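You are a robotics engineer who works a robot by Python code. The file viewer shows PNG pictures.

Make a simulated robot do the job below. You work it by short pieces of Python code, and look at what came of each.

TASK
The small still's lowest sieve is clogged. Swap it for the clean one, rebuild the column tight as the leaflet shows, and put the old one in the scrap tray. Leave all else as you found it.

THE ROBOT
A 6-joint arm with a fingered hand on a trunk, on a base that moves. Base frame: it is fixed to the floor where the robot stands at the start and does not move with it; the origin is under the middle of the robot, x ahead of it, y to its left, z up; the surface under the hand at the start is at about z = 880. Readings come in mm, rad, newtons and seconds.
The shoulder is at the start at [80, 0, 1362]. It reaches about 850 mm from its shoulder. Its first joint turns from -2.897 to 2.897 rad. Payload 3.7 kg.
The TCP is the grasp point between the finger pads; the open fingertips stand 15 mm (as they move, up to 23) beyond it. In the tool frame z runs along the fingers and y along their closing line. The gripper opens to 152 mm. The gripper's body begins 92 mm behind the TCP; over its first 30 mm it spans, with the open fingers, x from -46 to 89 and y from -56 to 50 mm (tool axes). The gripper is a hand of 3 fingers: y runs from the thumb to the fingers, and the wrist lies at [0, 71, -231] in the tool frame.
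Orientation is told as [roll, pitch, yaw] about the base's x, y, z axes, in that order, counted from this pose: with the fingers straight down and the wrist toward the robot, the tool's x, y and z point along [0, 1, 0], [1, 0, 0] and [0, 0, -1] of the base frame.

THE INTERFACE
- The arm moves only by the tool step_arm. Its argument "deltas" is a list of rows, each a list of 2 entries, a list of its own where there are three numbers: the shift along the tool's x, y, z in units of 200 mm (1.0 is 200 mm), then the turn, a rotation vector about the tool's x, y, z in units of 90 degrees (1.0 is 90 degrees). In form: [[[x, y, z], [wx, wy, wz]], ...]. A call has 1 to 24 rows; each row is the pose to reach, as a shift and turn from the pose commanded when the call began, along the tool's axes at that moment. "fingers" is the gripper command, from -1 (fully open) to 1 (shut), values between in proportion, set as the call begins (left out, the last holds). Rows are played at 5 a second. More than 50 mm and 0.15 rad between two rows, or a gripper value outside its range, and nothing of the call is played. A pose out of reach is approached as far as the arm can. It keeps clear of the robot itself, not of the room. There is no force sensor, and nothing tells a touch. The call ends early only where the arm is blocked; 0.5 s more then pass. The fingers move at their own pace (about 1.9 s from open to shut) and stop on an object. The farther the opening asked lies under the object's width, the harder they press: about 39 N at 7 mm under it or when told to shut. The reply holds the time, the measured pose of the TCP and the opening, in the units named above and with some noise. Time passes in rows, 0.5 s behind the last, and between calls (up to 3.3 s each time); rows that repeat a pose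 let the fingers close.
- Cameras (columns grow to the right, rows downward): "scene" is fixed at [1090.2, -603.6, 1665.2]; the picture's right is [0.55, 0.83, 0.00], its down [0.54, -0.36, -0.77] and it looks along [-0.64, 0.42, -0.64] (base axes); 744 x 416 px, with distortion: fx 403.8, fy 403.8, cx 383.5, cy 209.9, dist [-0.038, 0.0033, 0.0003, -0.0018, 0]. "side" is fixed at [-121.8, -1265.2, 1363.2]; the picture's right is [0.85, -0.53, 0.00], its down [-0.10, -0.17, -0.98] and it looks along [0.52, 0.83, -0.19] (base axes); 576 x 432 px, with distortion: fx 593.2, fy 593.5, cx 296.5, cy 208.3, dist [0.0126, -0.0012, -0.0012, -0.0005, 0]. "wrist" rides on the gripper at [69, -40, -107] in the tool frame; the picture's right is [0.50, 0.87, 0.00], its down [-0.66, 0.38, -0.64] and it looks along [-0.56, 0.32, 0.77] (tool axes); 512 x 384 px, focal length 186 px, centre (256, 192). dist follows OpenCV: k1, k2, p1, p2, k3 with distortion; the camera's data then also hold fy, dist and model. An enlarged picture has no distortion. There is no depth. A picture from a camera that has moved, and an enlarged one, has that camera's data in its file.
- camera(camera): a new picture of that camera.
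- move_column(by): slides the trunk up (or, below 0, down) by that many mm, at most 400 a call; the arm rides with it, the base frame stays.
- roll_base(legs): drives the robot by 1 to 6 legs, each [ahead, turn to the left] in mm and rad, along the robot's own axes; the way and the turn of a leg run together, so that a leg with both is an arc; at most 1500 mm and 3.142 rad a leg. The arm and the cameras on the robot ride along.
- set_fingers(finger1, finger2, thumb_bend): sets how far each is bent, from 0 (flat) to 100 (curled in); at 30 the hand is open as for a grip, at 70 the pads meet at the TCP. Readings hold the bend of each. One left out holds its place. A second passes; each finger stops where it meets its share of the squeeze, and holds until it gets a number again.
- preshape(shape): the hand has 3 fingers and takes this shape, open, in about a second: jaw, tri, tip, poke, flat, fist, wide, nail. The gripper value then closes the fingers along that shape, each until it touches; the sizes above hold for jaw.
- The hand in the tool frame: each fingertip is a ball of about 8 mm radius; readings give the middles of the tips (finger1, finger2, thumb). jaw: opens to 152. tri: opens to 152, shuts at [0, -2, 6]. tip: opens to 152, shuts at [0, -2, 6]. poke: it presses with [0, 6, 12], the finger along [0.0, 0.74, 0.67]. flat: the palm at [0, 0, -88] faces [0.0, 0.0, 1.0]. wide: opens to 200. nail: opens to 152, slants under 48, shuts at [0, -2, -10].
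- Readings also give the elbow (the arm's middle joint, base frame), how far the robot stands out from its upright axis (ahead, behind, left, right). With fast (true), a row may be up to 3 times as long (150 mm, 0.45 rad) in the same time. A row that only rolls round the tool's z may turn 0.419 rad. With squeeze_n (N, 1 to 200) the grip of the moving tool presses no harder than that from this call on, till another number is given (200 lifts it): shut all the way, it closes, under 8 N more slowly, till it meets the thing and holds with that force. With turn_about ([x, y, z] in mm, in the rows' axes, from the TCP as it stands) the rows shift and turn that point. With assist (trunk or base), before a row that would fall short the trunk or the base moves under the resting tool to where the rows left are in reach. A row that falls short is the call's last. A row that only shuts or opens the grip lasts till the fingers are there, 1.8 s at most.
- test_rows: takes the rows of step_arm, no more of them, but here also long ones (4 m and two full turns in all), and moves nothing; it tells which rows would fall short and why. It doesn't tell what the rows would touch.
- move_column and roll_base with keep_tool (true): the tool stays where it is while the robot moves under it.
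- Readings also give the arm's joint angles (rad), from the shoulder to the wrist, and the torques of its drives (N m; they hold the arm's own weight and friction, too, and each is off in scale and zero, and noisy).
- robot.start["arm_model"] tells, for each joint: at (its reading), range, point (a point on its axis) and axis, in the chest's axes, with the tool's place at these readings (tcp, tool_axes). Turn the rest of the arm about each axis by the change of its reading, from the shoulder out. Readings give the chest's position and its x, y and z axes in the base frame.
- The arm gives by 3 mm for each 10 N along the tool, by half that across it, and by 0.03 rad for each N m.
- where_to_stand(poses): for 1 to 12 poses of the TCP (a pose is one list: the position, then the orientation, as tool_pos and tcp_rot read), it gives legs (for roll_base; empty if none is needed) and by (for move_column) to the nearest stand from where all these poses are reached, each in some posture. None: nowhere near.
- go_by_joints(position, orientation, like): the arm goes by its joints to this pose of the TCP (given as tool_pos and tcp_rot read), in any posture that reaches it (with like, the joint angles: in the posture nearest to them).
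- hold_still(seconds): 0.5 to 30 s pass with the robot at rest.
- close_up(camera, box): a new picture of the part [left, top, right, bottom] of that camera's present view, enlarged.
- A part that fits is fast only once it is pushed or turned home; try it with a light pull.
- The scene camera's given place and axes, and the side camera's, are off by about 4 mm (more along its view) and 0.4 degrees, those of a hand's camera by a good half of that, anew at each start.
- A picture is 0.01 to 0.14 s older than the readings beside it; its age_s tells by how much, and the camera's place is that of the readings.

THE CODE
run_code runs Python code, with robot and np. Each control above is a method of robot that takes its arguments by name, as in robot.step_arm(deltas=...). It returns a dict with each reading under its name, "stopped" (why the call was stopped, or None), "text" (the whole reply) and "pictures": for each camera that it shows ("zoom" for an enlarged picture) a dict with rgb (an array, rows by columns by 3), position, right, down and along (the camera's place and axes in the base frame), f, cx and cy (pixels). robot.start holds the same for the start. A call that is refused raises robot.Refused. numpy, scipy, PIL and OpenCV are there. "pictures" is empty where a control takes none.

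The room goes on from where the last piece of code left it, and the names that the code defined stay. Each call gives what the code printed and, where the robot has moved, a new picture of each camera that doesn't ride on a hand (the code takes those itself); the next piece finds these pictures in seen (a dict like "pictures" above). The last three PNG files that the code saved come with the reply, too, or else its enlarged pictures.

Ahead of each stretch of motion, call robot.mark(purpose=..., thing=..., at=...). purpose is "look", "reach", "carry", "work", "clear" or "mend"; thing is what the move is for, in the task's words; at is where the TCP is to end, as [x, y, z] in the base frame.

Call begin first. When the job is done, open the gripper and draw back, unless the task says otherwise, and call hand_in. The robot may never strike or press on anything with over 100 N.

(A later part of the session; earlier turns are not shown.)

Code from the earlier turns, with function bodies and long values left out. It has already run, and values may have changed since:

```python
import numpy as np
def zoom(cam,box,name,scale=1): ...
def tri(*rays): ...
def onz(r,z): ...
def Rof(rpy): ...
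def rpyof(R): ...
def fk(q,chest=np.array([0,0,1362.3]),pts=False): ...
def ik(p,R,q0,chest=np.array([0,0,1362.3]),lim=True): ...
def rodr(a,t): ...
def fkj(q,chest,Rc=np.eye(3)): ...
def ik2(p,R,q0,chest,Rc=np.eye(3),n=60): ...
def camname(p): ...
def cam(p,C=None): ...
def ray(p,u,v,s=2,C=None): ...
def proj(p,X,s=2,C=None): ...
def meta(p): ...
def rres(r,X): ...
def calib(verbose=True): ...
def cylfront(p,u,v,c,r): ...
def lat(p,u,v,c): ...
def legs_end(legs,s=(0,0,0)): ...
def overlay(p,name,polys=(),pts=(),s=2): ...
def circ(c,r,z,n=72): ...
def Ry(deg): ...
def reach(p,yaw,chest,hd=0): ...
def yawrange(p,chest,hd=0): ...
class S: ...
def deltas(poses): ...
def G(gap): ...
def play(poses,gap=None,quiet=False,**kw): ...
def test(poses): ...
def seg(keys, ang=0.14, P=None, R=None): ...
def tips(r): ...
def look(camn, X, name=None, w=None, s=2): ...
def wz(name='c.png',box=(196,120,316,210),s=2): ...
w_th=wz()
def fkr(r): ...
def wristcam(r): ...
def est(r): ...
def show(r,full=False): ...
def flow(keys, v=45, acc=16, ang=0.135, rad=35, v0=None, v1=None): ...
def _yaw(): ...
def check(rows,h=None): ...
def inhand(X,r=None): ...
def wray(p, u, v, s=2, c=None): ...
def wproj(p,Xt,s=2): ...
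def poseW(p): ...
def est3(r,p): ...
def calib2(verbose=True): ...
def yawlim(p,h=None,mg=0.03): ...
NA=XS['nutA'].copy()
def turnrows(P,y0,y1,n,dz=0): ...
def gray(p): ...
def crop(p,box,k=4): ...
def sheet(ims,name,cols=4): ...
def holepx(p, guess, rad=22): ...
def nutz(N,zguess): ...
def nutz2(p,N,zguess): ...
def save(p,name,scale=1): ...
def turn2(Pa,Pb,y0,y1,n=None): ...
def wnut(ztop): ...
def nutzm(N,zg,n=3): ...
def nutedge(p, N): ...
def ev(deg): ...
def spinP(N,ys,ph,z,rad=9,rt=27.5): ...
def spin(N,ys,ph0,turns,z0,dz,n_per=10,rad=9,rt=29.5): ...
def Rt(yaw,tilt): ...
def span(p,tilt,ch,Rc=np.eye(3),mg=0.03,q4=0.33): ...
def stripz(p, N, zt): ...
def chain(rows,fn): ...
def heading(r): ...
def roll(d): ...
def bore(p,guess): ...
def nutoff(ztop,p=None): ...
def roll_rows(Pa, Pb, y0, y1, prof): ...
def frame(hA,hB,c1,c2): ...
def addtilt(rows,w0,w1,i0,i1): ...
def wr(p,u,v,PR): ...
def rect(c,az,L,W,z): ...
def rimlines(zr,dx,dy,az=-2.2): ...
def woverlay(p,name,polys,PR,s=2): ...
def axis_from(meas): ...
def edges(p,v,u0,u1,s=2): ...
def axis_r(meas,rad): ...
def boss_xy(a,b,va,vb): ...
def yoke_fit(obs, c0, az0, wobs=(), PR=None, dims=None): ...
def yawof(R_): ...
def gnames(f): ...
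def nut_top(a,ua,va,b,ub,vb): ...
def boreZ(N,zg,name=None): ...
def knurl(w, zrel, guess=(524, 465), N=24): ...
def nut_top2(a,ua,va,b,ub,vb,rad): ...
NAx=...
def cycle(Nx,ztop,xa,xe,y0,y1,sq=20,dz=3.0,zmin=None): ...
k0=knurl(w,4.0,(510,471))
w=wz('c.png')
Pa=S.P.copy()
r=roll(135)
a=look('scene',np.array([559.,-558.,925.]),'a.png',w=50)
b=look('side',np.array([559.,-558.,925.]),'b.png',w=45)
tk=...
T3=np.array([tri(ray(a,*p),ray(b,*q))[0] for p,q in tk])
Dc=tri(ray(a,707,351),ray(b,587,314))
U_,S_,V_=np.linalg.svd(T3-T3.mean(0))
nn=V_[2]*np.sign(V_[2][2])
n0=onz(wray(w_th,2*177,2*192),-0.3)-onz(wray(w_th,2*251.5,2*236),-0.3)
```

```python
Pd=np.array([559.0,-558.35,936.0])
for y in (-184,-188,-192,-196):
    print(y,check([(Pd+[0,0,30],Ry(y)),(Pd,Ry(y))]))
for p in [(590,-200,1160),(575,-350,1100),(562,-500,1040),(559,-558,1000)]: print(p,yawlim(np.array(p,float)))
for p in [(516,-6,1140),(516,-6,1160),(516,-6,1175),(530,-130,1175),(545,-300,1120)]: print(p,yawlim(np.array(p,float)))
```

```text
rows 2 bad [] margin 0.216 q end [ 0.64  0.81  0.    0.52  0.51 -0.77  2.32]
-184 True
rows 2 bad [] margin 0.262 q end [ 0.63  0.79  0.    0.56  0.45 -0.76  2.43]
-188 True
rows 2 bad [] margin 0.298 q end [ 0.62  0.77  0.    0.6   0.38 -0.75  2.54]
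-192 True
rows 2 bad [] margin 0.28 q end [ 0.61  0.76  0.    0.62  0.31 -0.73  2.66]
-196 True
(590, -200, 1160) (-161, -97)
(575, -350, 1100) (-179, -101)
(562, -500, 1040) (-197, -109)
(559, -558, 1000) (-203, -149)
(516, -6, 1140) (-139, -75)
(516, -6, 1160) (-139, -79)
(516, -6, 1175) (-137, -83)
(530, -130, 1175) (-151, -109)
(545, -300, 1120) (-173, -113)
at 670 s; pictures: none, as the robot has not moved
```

```python
Pn=np.array([558.5,-558.3,939.5])
keys=[(np.array([590,-200,1162.]),-152.),(np.array([570,-400,1090.]),-172.),(np.array([Pn[0],Pn[1],1015.]),-189.),(Pn,-191.)]
rows=flow(keys,v=44,acc=14,rad=30)
print(len(rows)); ok=check(rows)
for p,R_ in rows: print(np.round(p,1), yawof(R_))
if ok:
    r=play(rows,squeeze_n=18)
    w=wz('c.png')
    P,R=est3(r,w); print(P)
    a=look('scene',np.array([559.,-558.,930.]),'a.png',w=70)
    b=look('side',np.array([559.,-558.,930.]),'b.png',w=60)
```

```text
17
rows 17 bad [] margin 0.103 q end [ 0.63  0.76  0.    0.63  0.39 -0.78  2.53]
[ 602.6  -79.1 1168.1] -146.4
[ 600.3 -100.5 1167. ] -147.4
[ 596.7 -135.3 1165.3] -149.0
[ 592.3 -177.5 1163. ] -151.0
[ 588.1 -218.8 1155. ] -153.9
[ 584.1 -258.6 1140.9] -157.9
[ 580.2 -298.3 1126.6] -161.8
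[ 576.2 -338.  1112.3] -165.8
[ 572.2 -377.7 1098. ] -169.8
[ 568.8 -416.8 1081.9] -173.8
[ 566.  -455.1 1063.9] -177.9
[ 563.2 -493.3 1045.8] 178.0
[ 560.4 -531.5 1027.7] 173.9
[ 558.6 -557.2  996.1] 170.6
[ 558.5 -558.3  963.8] 169.6
[ 558.5 -558.3  944.9] 169.1
[ 558.5 -558.3  939.5] 169.0
t 673.9 pos [ 554.18 -556.77  942.47] err [-4.32  1.53  2.97] rot err [ 0.08  0.2  -0.18] yaw 168.8 gap 49.2 r [32.66 33.62 33.2 ] tz [5.9 6.8 6.7] stop None
   q [0.625, 0.757, 0.0, 0.648, 0.374, -0.791, 2.545] tau [0.36, 16.88, -0.5, 5.63, 0.12, 0.49, 0.04] chest z 1475.0
[ 554.65 -556.9   942.46]
at 674 s; pictures: scene, side, c.png, a.png, b.png
```

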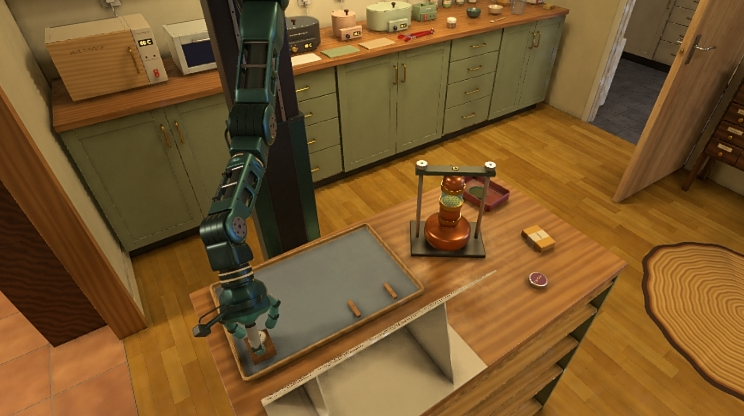

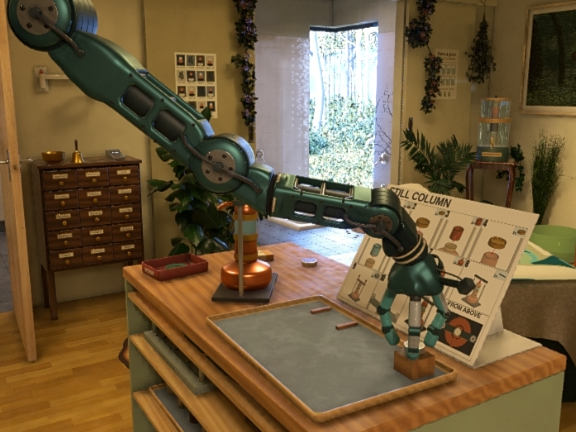

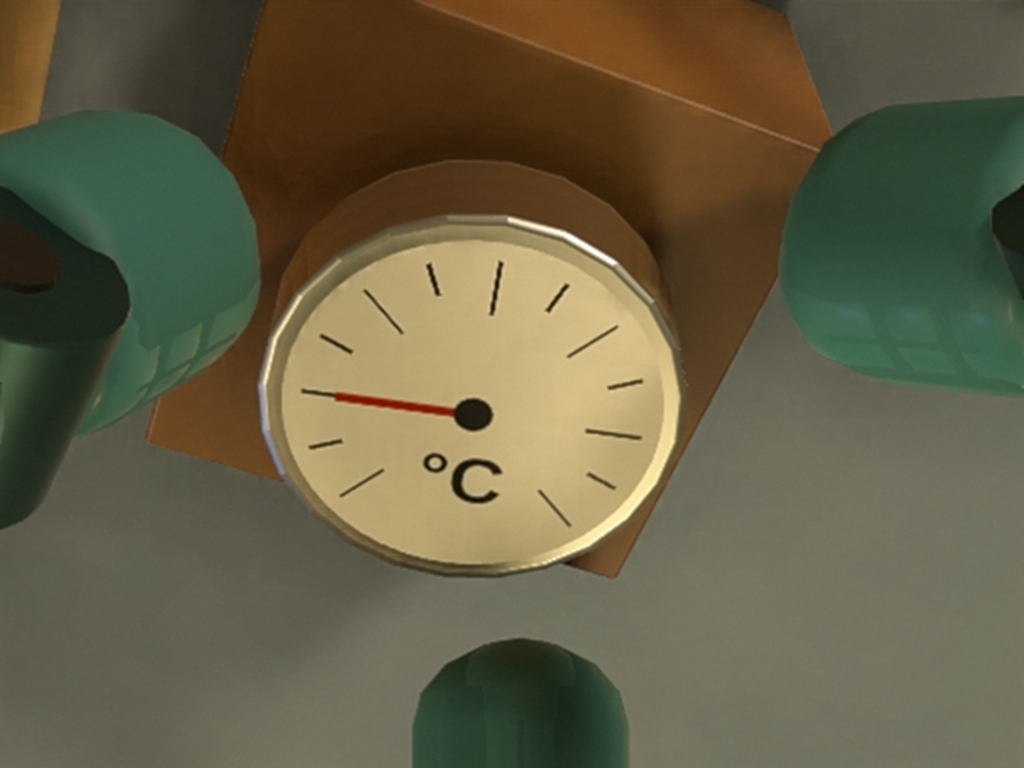

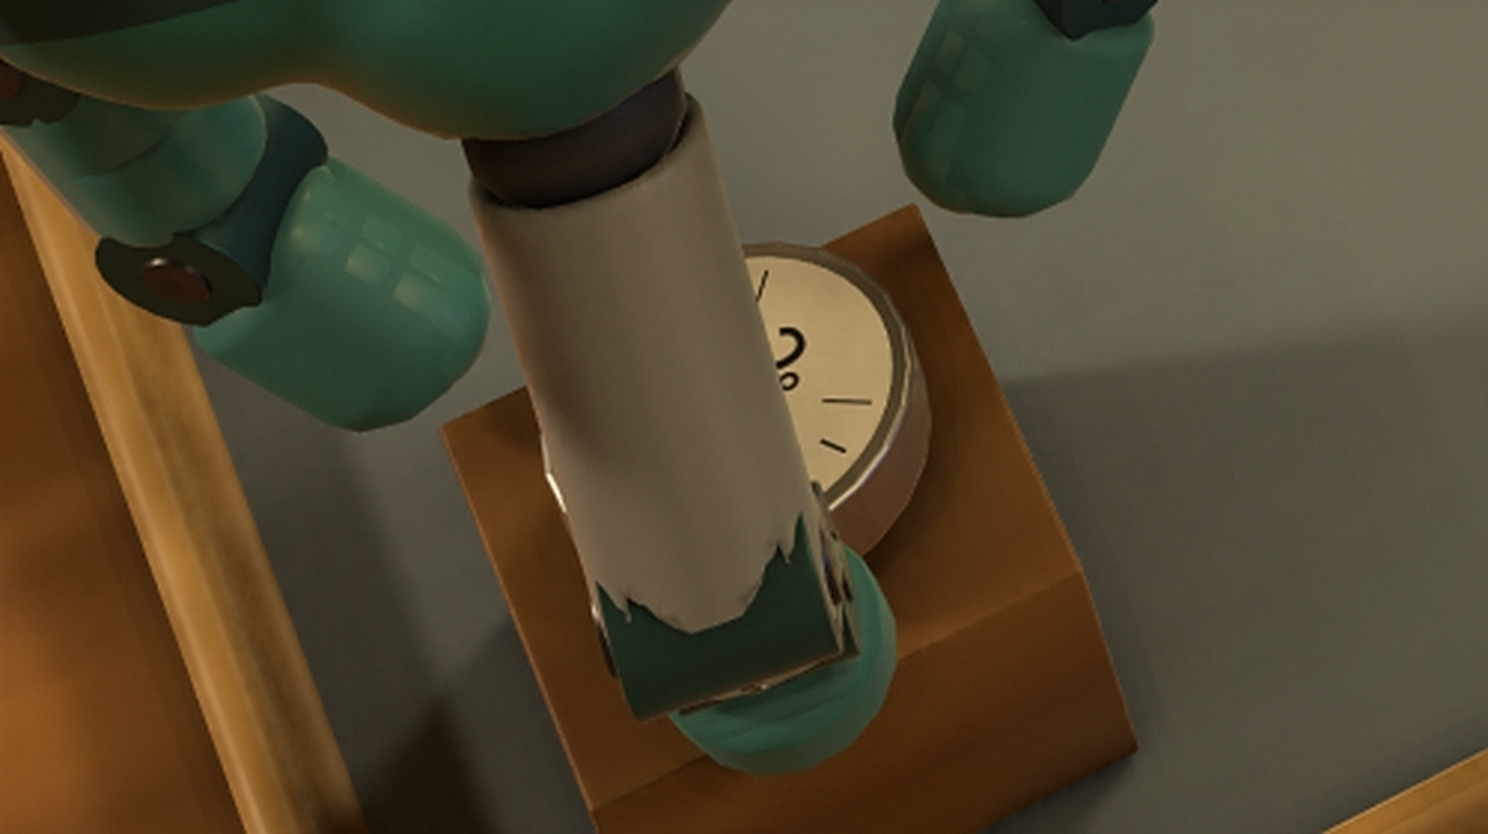

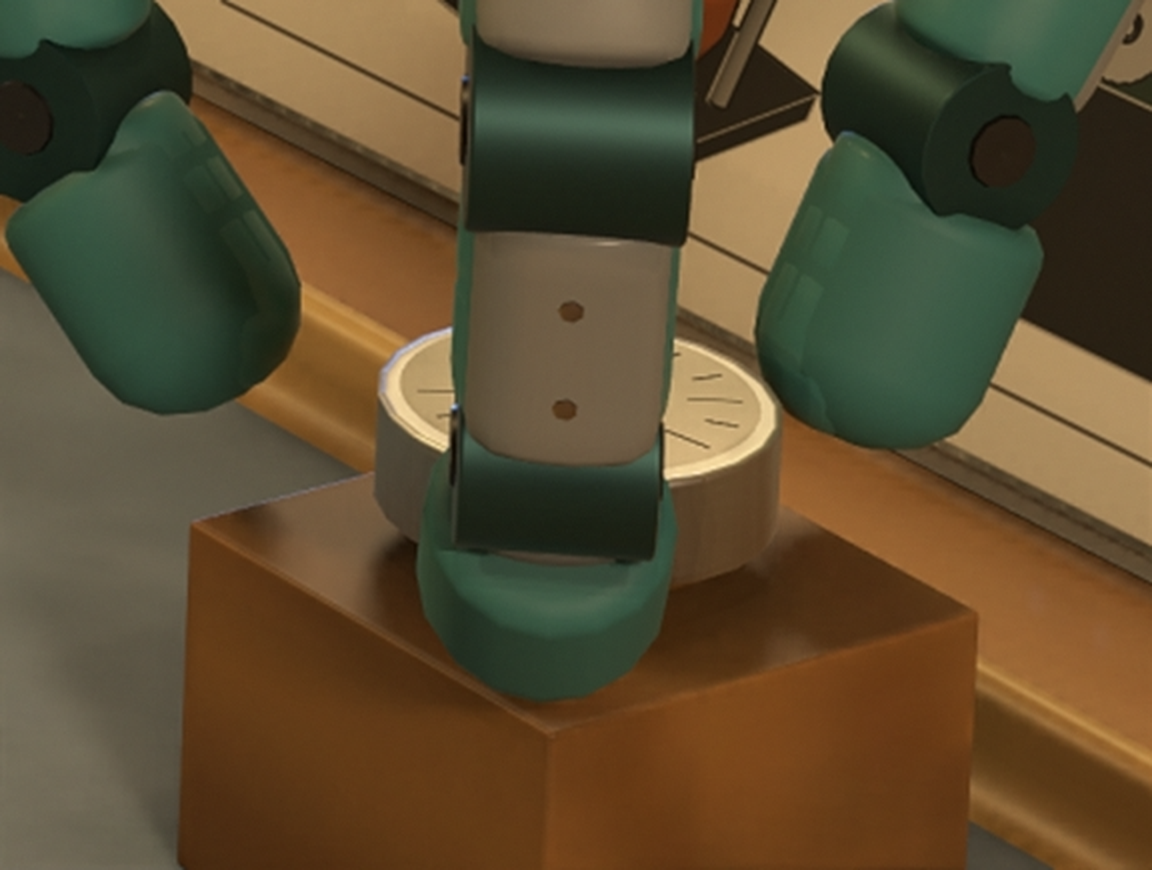

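```python
o=onz(wray(w,473,414),P[2]-934.0); d=R@np.r_[o[:2],0]; print(o,d, Pd-P)
Pg=S.P+np.array([d[0],d[1],936.2-P[2]])
rows=[(S.P+np.array([0.7*d[0],0.7*d[1],-2.5]),S.R),(Pg,S.R)]
if check([(p+np.array([-4.3,1.5,3.0]),R_) for p,R_ in rows]):
    r=play(rows)
    w=wz('c.png')
    P,R=est3(r,w); print(P)
    b=look('side',np.array([559.,-558.,930.]),'b.png',w=60)
```

```text
[-0.08 -3.94  8.46] [ 3.88 -0.69 -0.02] [ 4.35 -1.45 -6.46]
rows 2 bad [] margin 0.248 q end [ 0.62  0.79  0.    0.55  0.4  -0.73  2.5 ]
t 674.7 pos [ 559.39 -559.31  935.95] err [-2.99 -0.33  2.71] rot err [ 0.02  0.27 -0.04] yaw 169.0 gap 49.2 r [32.66 33.62 33.2 ] tz [5.9 6.8 6.7] stop None
   q [0.623, 0.81, 0.0, 0.515, 0.405, -0.716, 2.499] tau [1.0, 16.32, -0.69, 5.17, 0.04, 0.39, 0.11] chest z 1475.0
[ 558.99 -559.54  935.61]
at 675 s; pictures: scene, side, c.png, b.png
```

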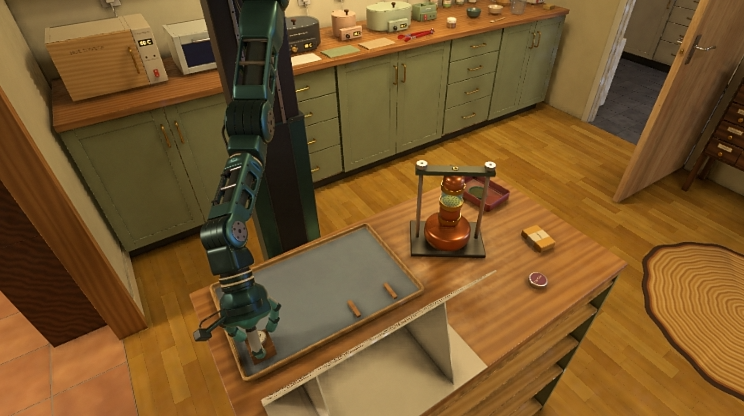

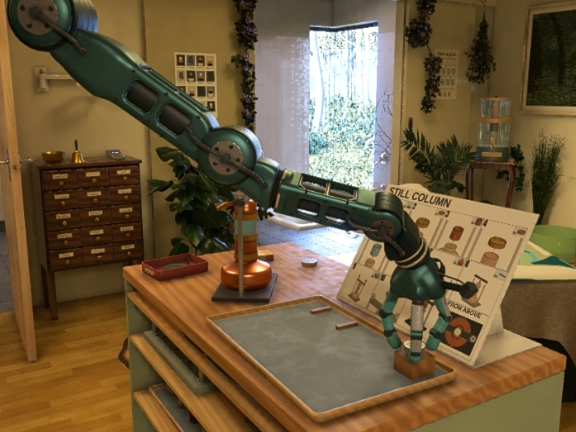

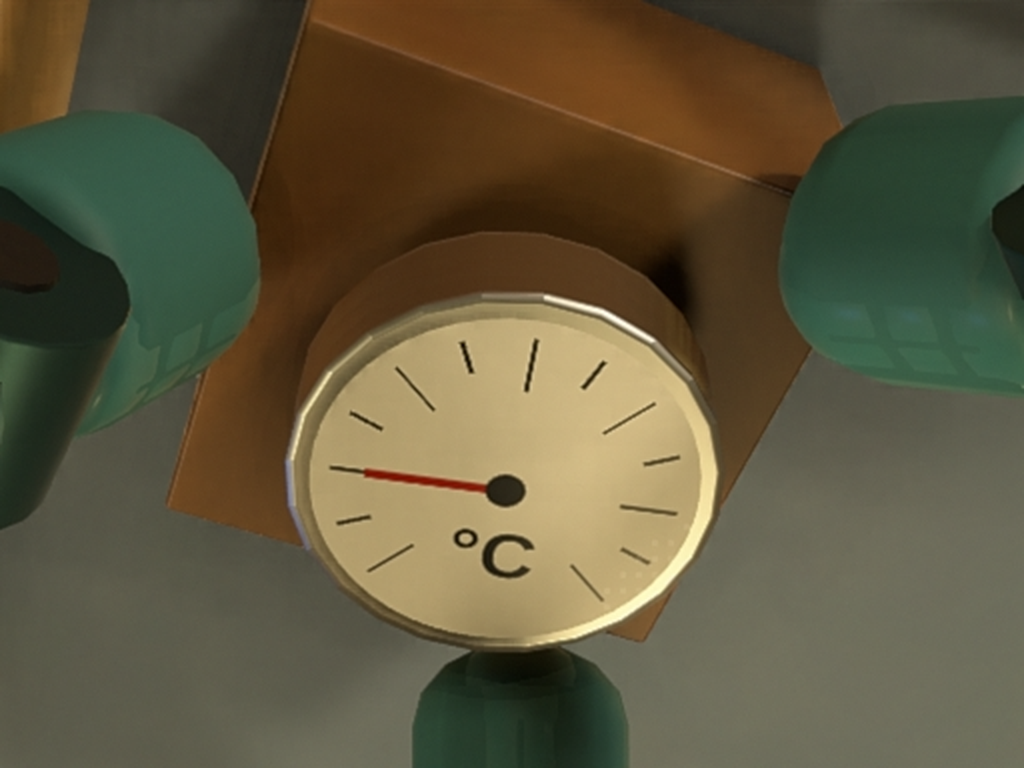

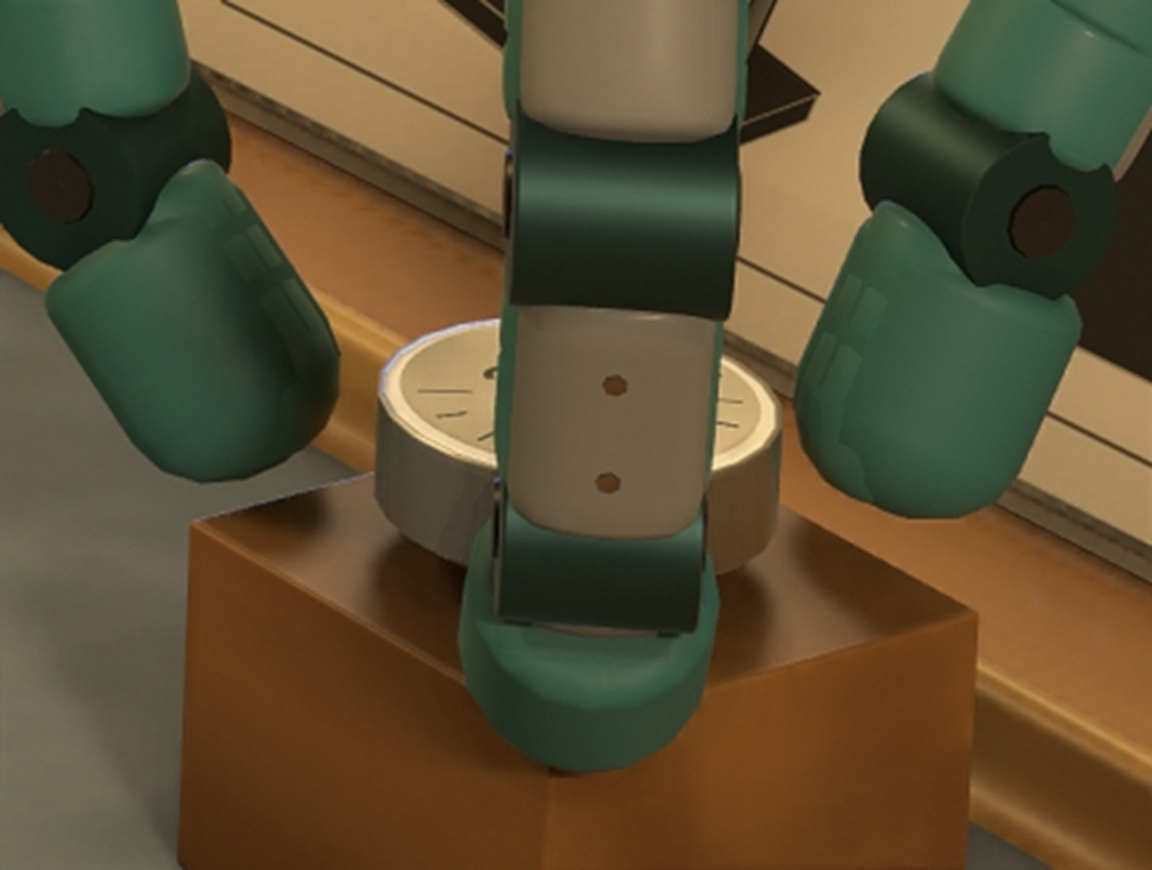

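```python
o=onz(wray(w,505,491),P[2]-934.0); d=R@np.r_[o[:2],0]; print(d)
r=play([(S.P+np.array([d[0],d[1],0.]),S.R)],gap=40,squeeze_n=18)
r=play([(S.P,S.R)],gap=0,squeeze_n=18)
w=wz('a.png'); P,R=est3(r,w); print(P)
robot.mark(purpose="carry",thing="thermometer",at=[516.,-6.,1141.5])
Pa=S.P.copy()
r=play([(Pa+[0,0,z],S.R) for z in (2.5,7,13,21,29)])
w=wz('c.png'); P,R=est3(r,w); print(P)
b=look('side',np.array([559.,-558.,940.]),'b.png',w=70)
```

```text
[ 0.31  1.36 -0.  ]
t 675.3 pos [ 558.21 -556.62  935.64] err [-4.48  1.01  2.4 ] rot err [ 0.1   0.28 -0.08] yaw 168.9 gap 40.7 r [26.51 26.45 27.4 ] tz [4.5 4.5 4.6] stop None
   q [0.62, 0.801, 0.0, 0.531, 0.4, -0.723, 2.51] tau [0.66, 16.55, -1.4, 4.55, 0.11, 0.53, 0.09] chest z 1475.0
t 676.1 pos [ 558.41 -557.35  935.8 ] err [-4.28  0.28  2.57] rot err [ 0.08  0.25 -0.19] yaw 168.8 gap 36.9 r [23.27 22.54 23.6 ] tz [4.  3.7 4.9] stop None
   q [0.621, 0.803, 0.0, 0.529, 0.4, -0.721, 2.51] tau [1.21, 17.23, -0.15, 5.44, 0.11, 0.48, 0.23] chest z 1474.9
[ 558.56 -557.33  935.63]
t 677.5 pos [ 559.63 -555.67  964.33] err [-3.06  1.96  2.09] rot err [ 0.04  0.26 -0.06] yaw 168.9 gap 36.8 r [23.27 22.54 23.6 ] tz [4.  3.7 4.9] stop None
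   q [0.618, 0.742, 0.0, 0.766, 0.337, -0.885, 2.599] tau [0.91, 16.26, -1.14, 5.79, 0.11, 0.67, 0.14] chest z 1474.9
[ 559.17 -555.92  964.45]
at 678 s; pictures: scene, side, a.png, c.png, b.png
```

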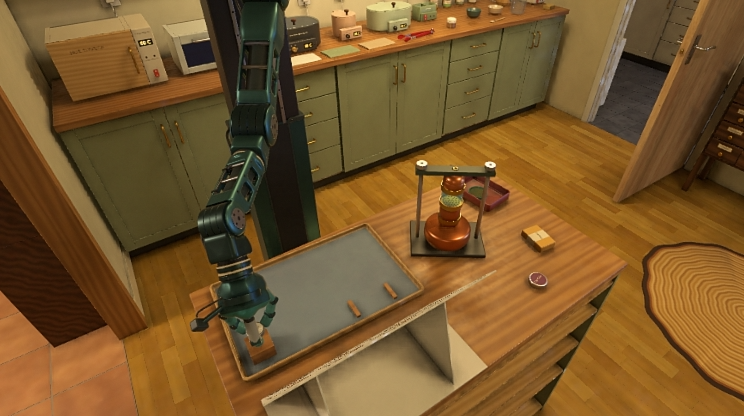

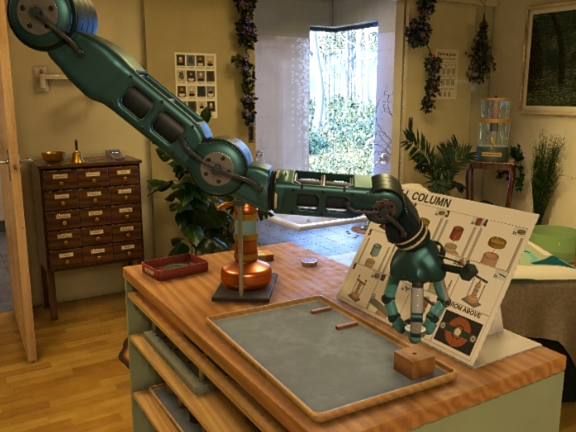

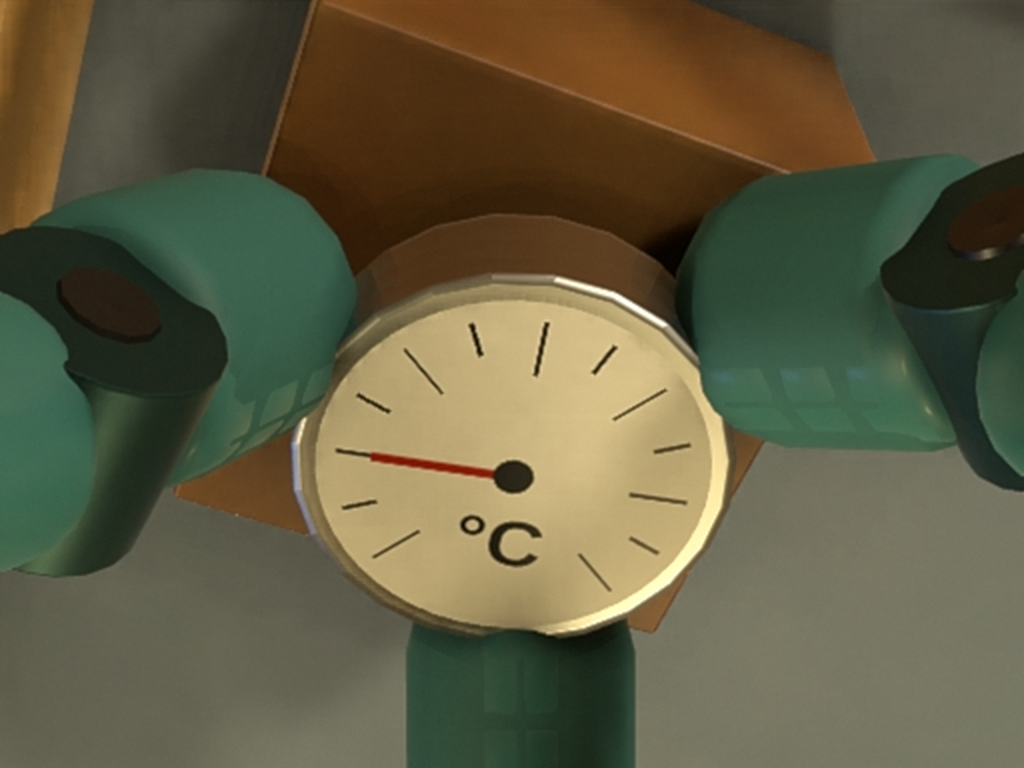

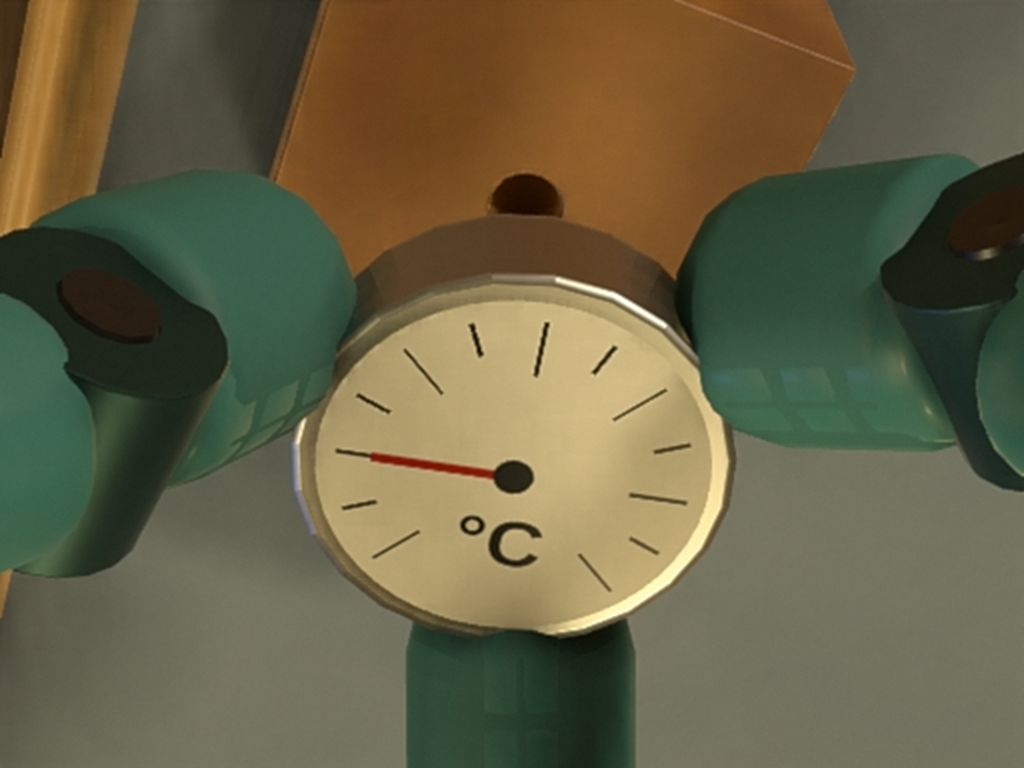

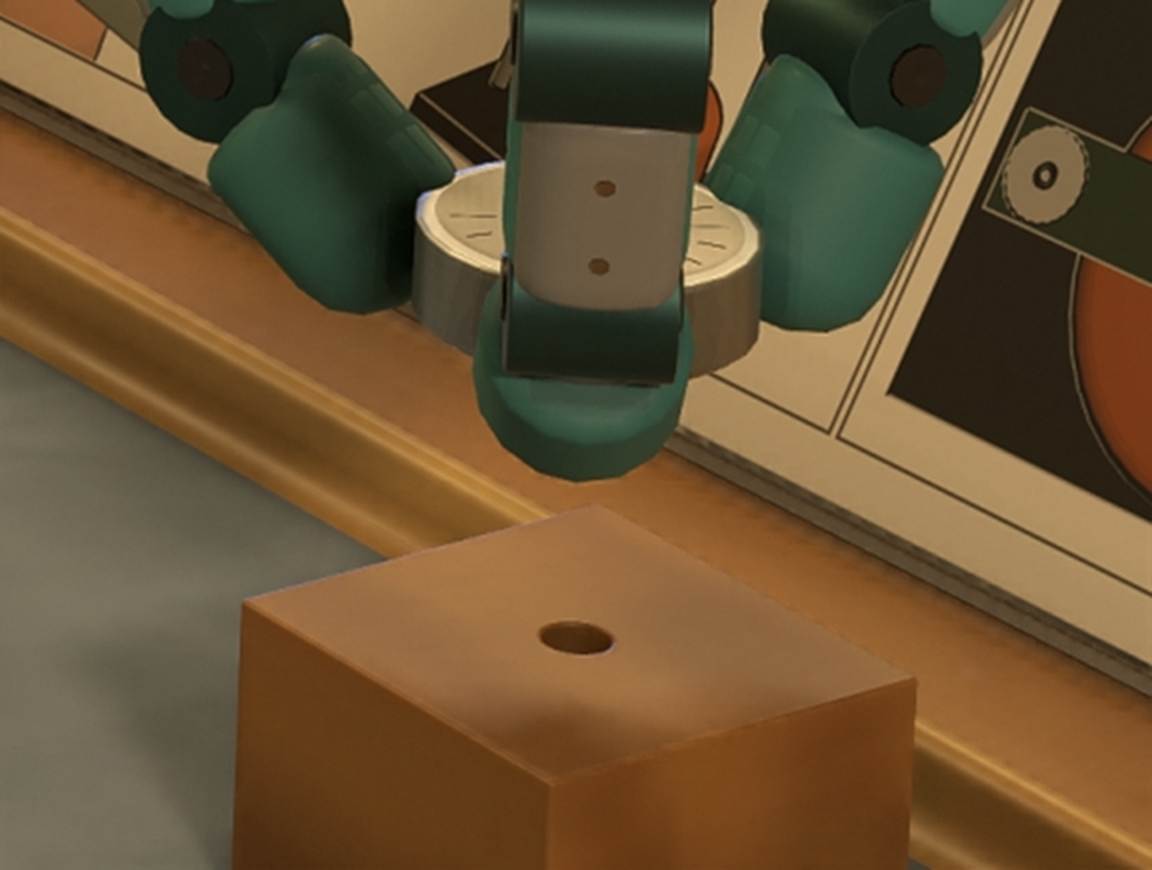

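```python
w_th1=w
Pt=np.array([519.3,-6.8,1154.0])
keys=[(np.array([561,-530,1010.]),-186.),(np.array([552,-300,1120.]),-160.),(np.array([536,-120,1172.]),-142.),(np.array([Pt[0],Pt[1]-3,1174.]),-135.),(Pt,-135.)]
rows=flow(keys,v=44,acc=14,rad=22)
print(len(rows)); ok=check([(p+np.array([-3,1,2.5]),R_) for p,R_ in rows])
for p,R_ in rows[-8:]: print(np.round(p,1), yawof(R_))
if ok:
    r=play(rows)
    w=wz('c.png')
    P,R=est3(r,w); print(P)
    a=look('scene',np.array([516.,-6.,1138.]),'a.png',w=45)
    b=look('side',np.array([516.,-6.,1138.]),'b.png',w=40)
```

```text
18
rows 18 bad [] margin 0.091 q end [-0.44  0.65  0.    1.71  0.21 -1.69  2.91]
[ 544.3 -213.3 1145.1] -151.3
[ 540.7 -173.1 1156.6] -147.3
[ 537.1 -133.  1168. ] -143.3
[ 531.7  -91.7 1172.5] -140.2
[ 525.4  -50.3 1173.3] -137.6
[ 520.7  -18.7 1172.3] -135.6
[ 519.3   -7.6 1159.3] -135.0
[ 519.3   -6.8 1154. ] -135.0
t 681.6 pos [ 516.57   -5.9  1156.28] err [-2.73  0.9   2.28] rot err [ 0.07  0.17 -0.15] yaw -135.1 gap 36.7 r [23.27 21.14 23.6 ] tz [4.  3.3 4.9] stop None
   q [-0.436, 0.653, 0.0, 1.709, 0.216, -1.691, 2.909] tau [1.27, 14.51, -0.2, 5.42, 0.16, 0.65, 0.22] chest z 1475.0
[ 516.04   -5.66 1156.5 ]
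at 682 s; pictures: scene, side, c.png, a.png, b.png
```

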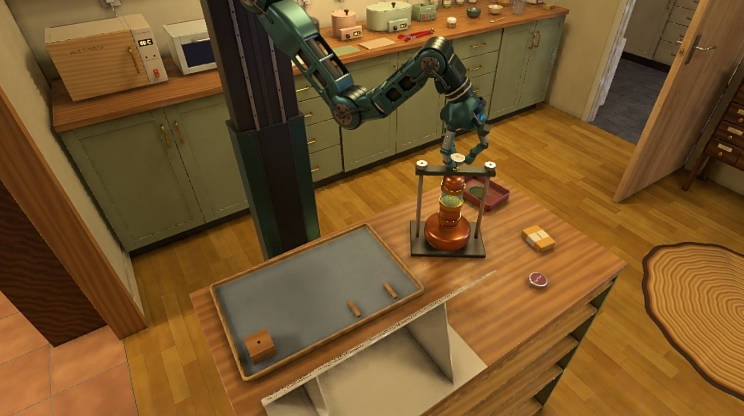

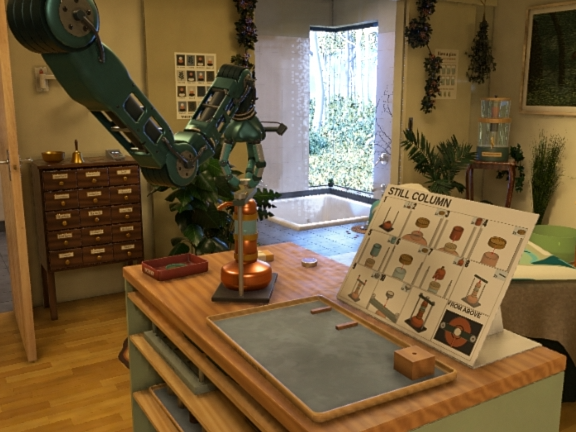

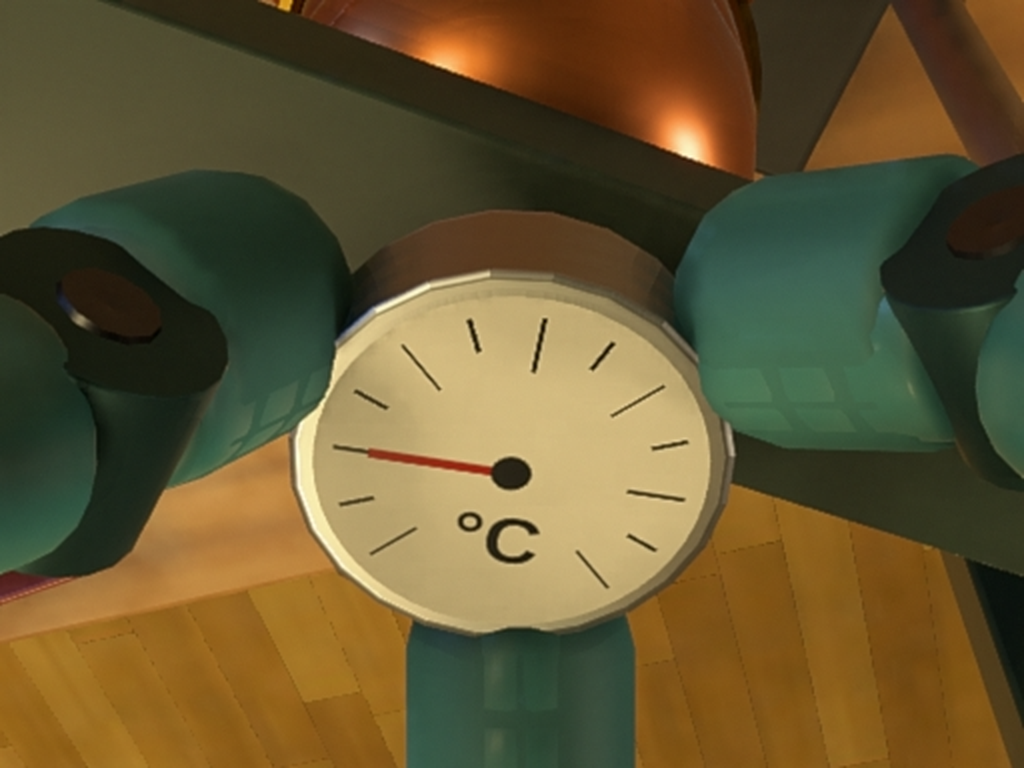

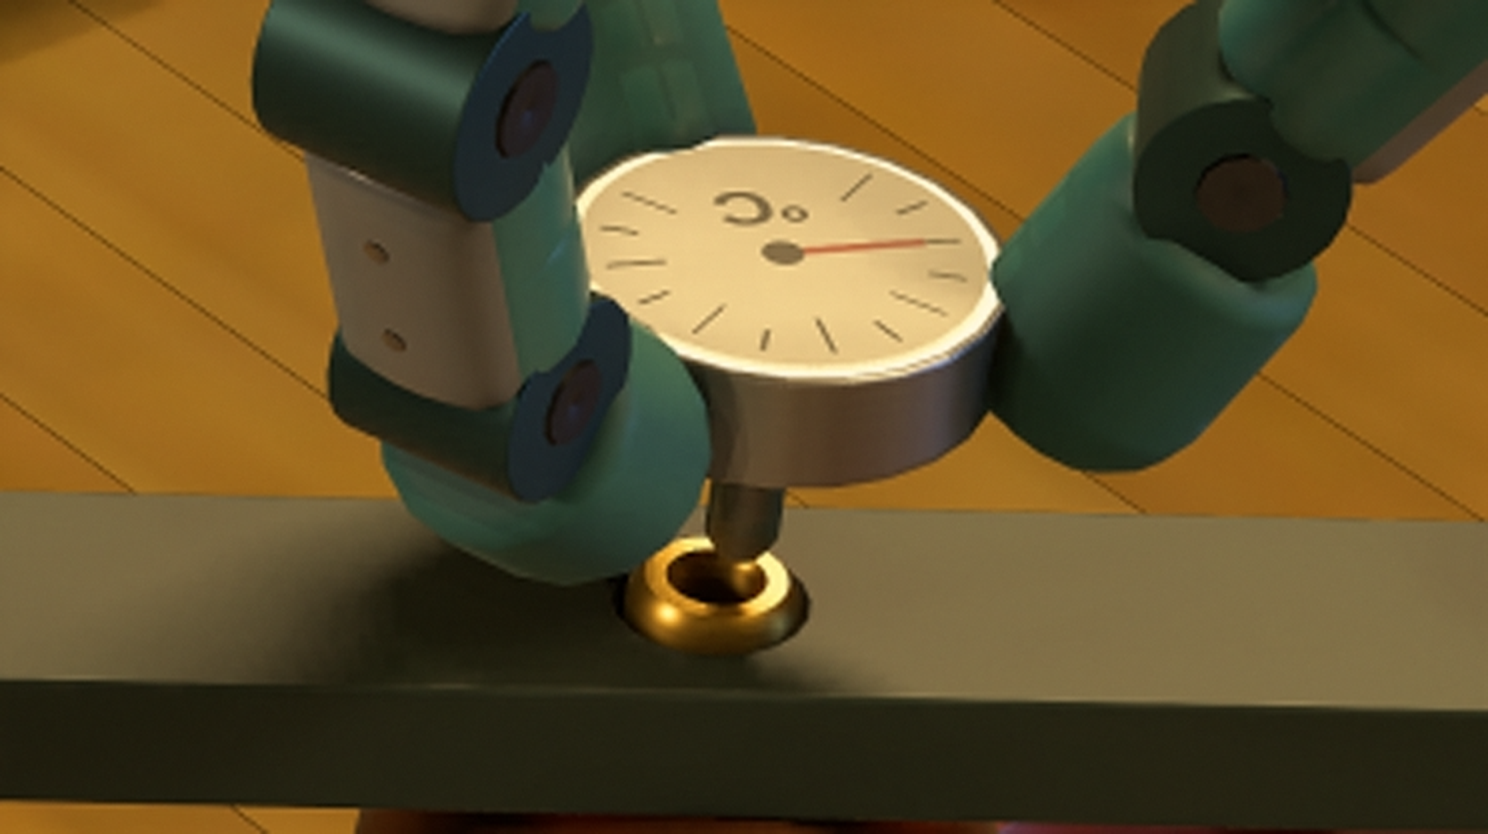

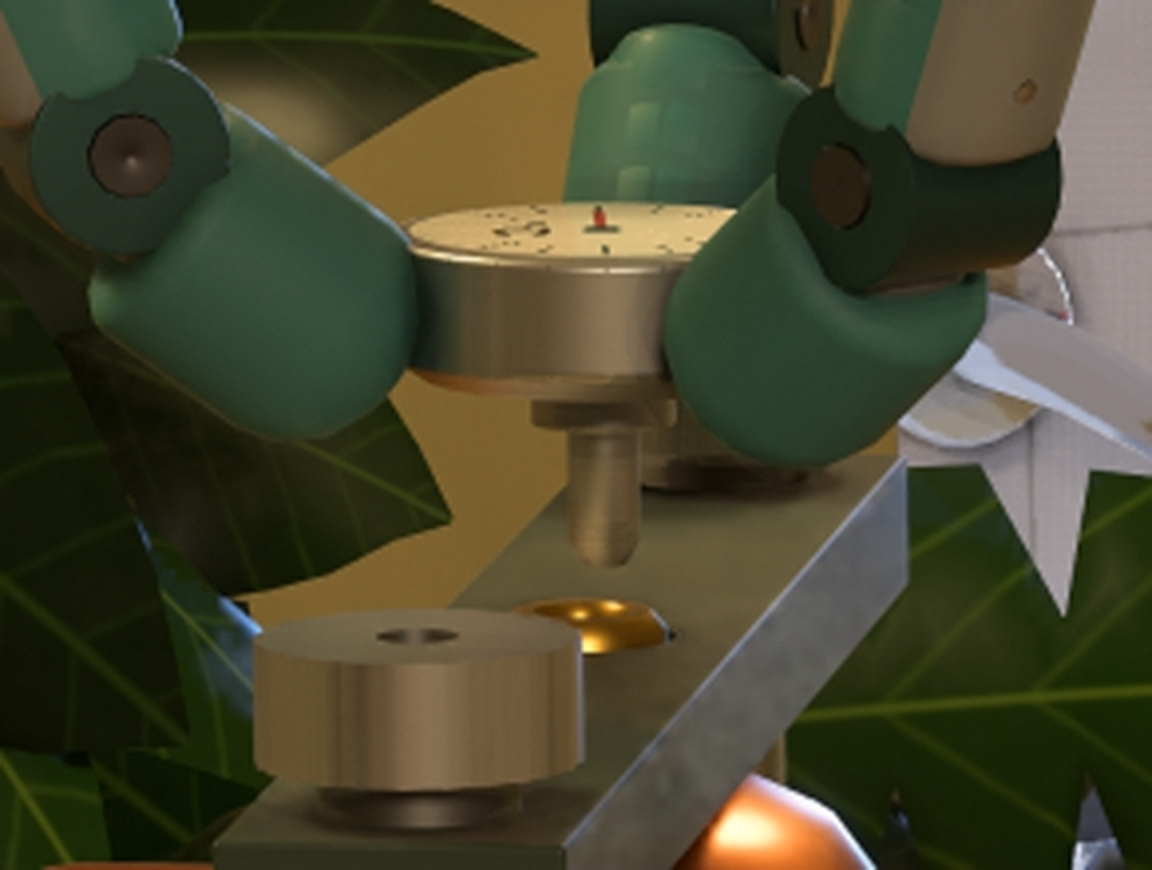

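```python
stem,e=axis_r([(b,569,520,-1),(b,640,520,1),(a,706,520,-1),(a,780,520,1)],3.0); print('stem',stem,e)
print('dial',tri(ray(a,783,252),ray(b,601,228)))
hole=onz(ray(a,717,576),1123.1); print('boss hole (scene)',hole, 'side check',axis_r([(b,668,632,1),(a,624,600,-1),(a,803,600,1)],7))
print('stem tip z',cylfront(b,604,568,stem,0.01) if False else lat(b,604,568,stem))
print(hole[:2]-stem)
```

```text
stem [518.25  -6.44] [-0.04  0.04 -0.09  0.09]
dial (array([ 518.46,   -6.28, 1155.16]), [0.1, 0.1])
boss hole (scene) [ 516.09   -6.29 1123.1 ] side check (array([516.18,  -6.44]), array([ 0.  ,  0.08, -0.08]))
stem tip z (-0.1, 1126.6)
[-2.16  0.15]
at 682 s; pictures: none, as the robot has not moved
```

```python
P0_=S.P.copy()
r=play([(P0_+np.array([-2.2,0.1,-2.0]),S.R)])
a=look('scene',np.array([516.,-6.,1138.]),'a.png',w=45)
b=look('side',np.array([516.,-6.,1138.]),'b.png',w=40)
```

```text
t 682.3 pos [ 514.92   -6.13 1153.72] err [-2.18  0.57  1.72] rot err [ 0.16  0.07 -0.16] yaw -135.2 gap 36.7 r [23.27 21.14 23.6 ] tz [4.  3.3 4.9] stop None
   q [-0.438, 0.646, 0.0, 1.717, 0.215, -1.689, 2.911] tau [0.56, 14.78, -0.29, 4.89, 0.02, 0.63, 0.08] chest z 1475.0
at 682 s; pictures: scene, side, a.png, b.png
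```

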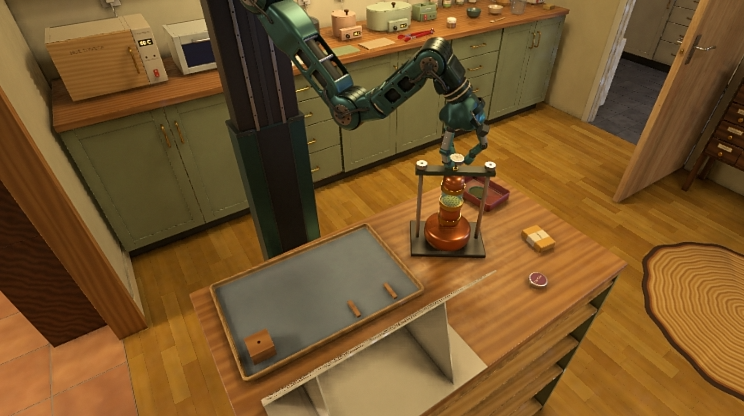

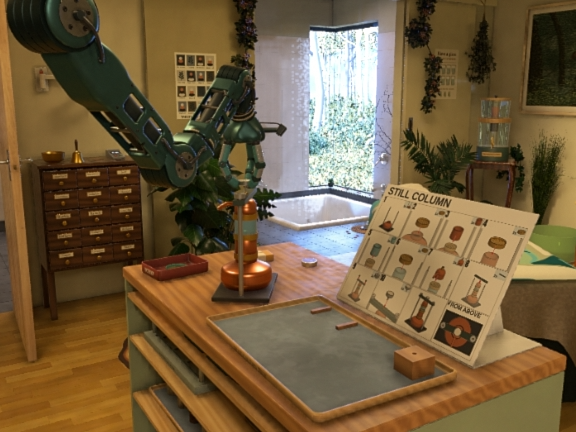

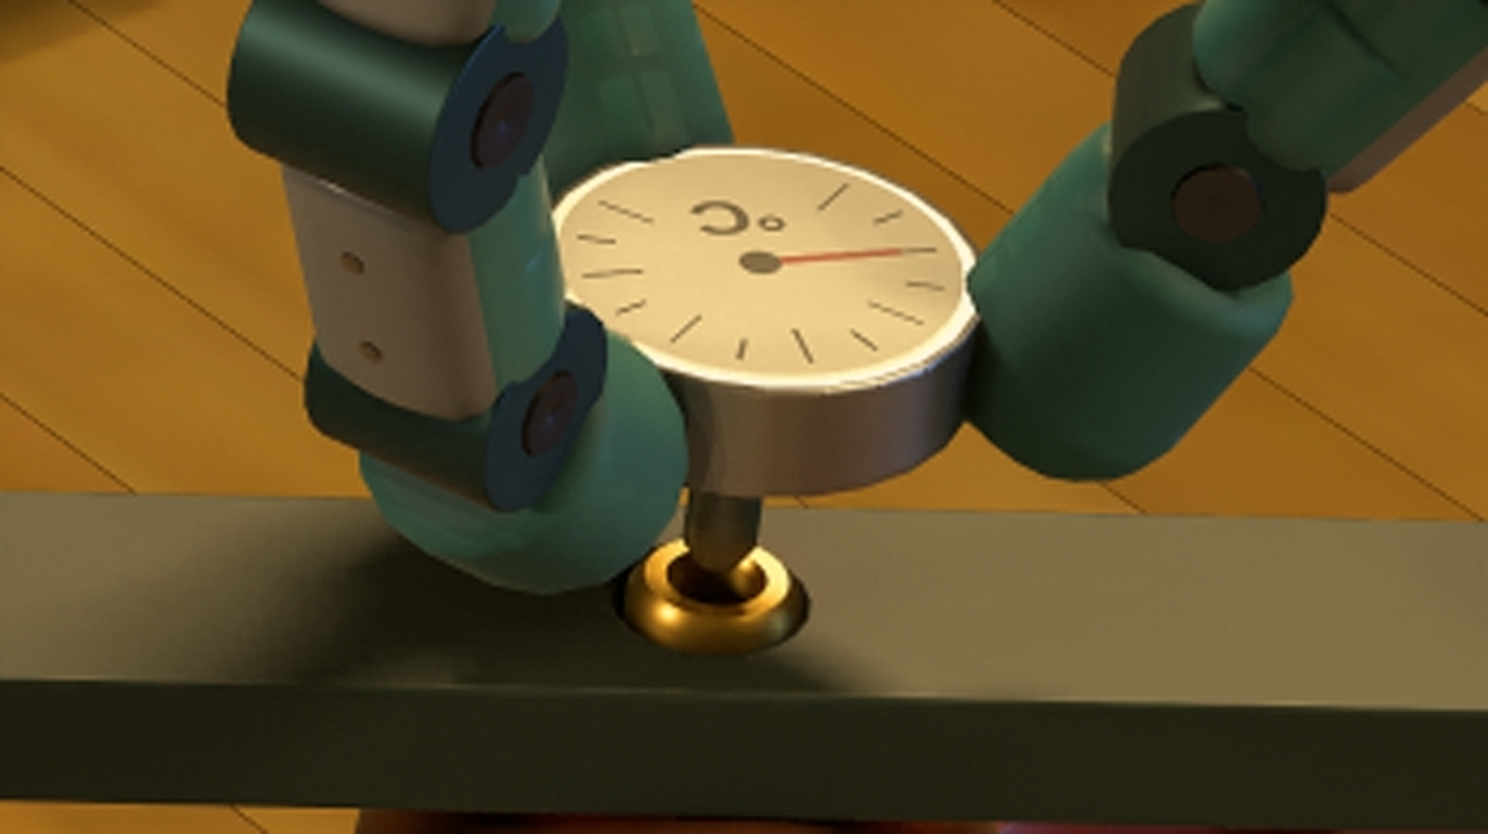

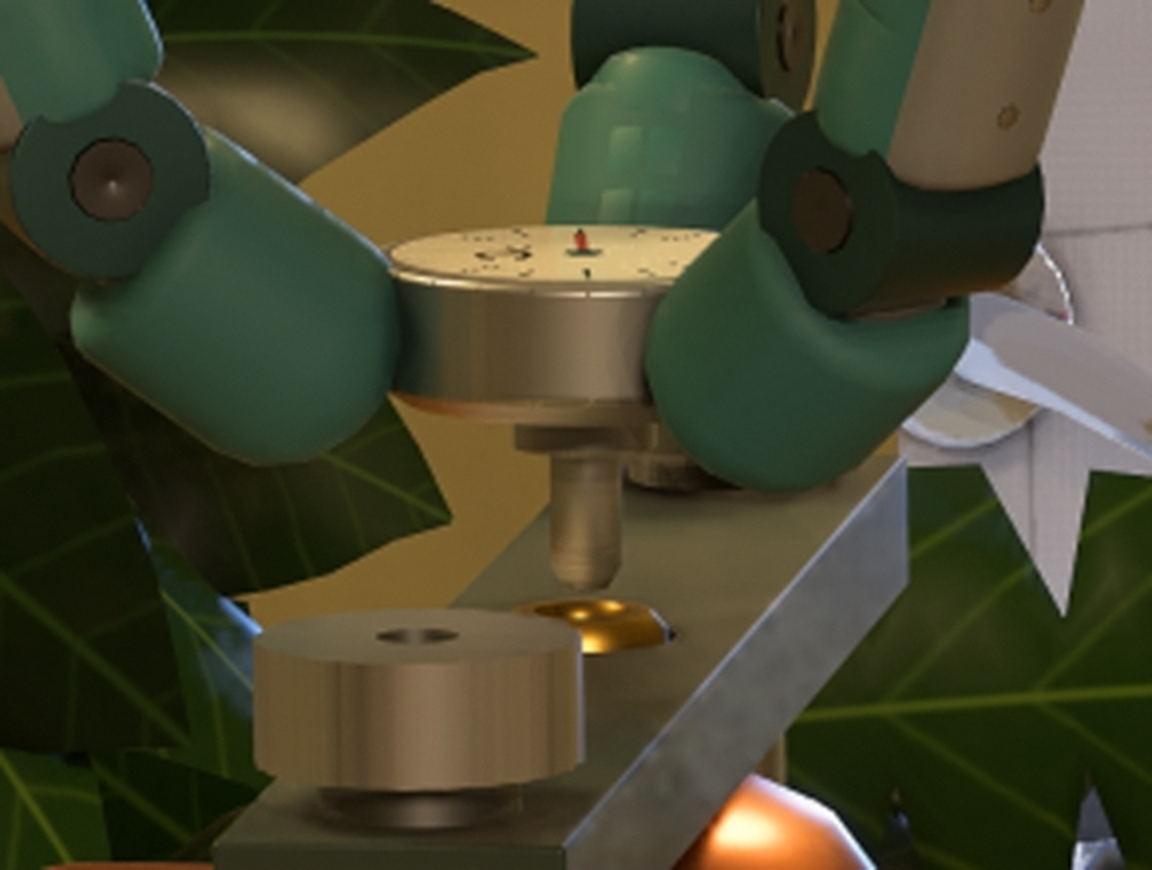

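```python
stem,e=axis_r([(b,551,540,-1),(b,622,540,1),(a,685,525,-1),(a,758,525,1)],3.0); print('stem',stem,e,hole[:2]-stem)
zd=tri(ray(a,760,262),ray(b,583,252))[0]; print(zd)
P0_=S.P.copy(); d=np.r_[np.clip(0.5*(hole[:2]-stem),-0.3,0.3),0]
dz=zd[2]-1139.6+1.2
r=play([(P0_+d+[0,0,-z],S.R) for z in (1.5,4,7,10,12.5,dz)])
a=look('scene',np.array([516.,-6.,1138.]),'a.png',w=45)
b=look('side',np.array([516.,-6.,1138.]),'b.png',w=40)
w=wz('c.png')
```

```text
stem [516.34  -6.83] [-0.05  0.05 -0.13  0.13] [-0.26  0.54]
[ 516.54   -6.7  1153.36]
t 684.0 pos [ 514.43   -6.66 1143.16] err [-2.54 -0.23  6.12] rot err [ 0.25 -0.15 -0.24] yaw -135.2 gap 37.4 r [23.27 21.14 23.6 ] tz [4.  3.3 4.9] stop None
   q [-0.438, 0.625, 0.0, 1.703, 0.213, -1.653, 2.904] tau [1.08, 9.4, -0.67, 3.6, -0.07, 0.08, 0.16] chest z 1474.9
at 684 s; pictures: scene, side, a.png, b.png, c.png
```

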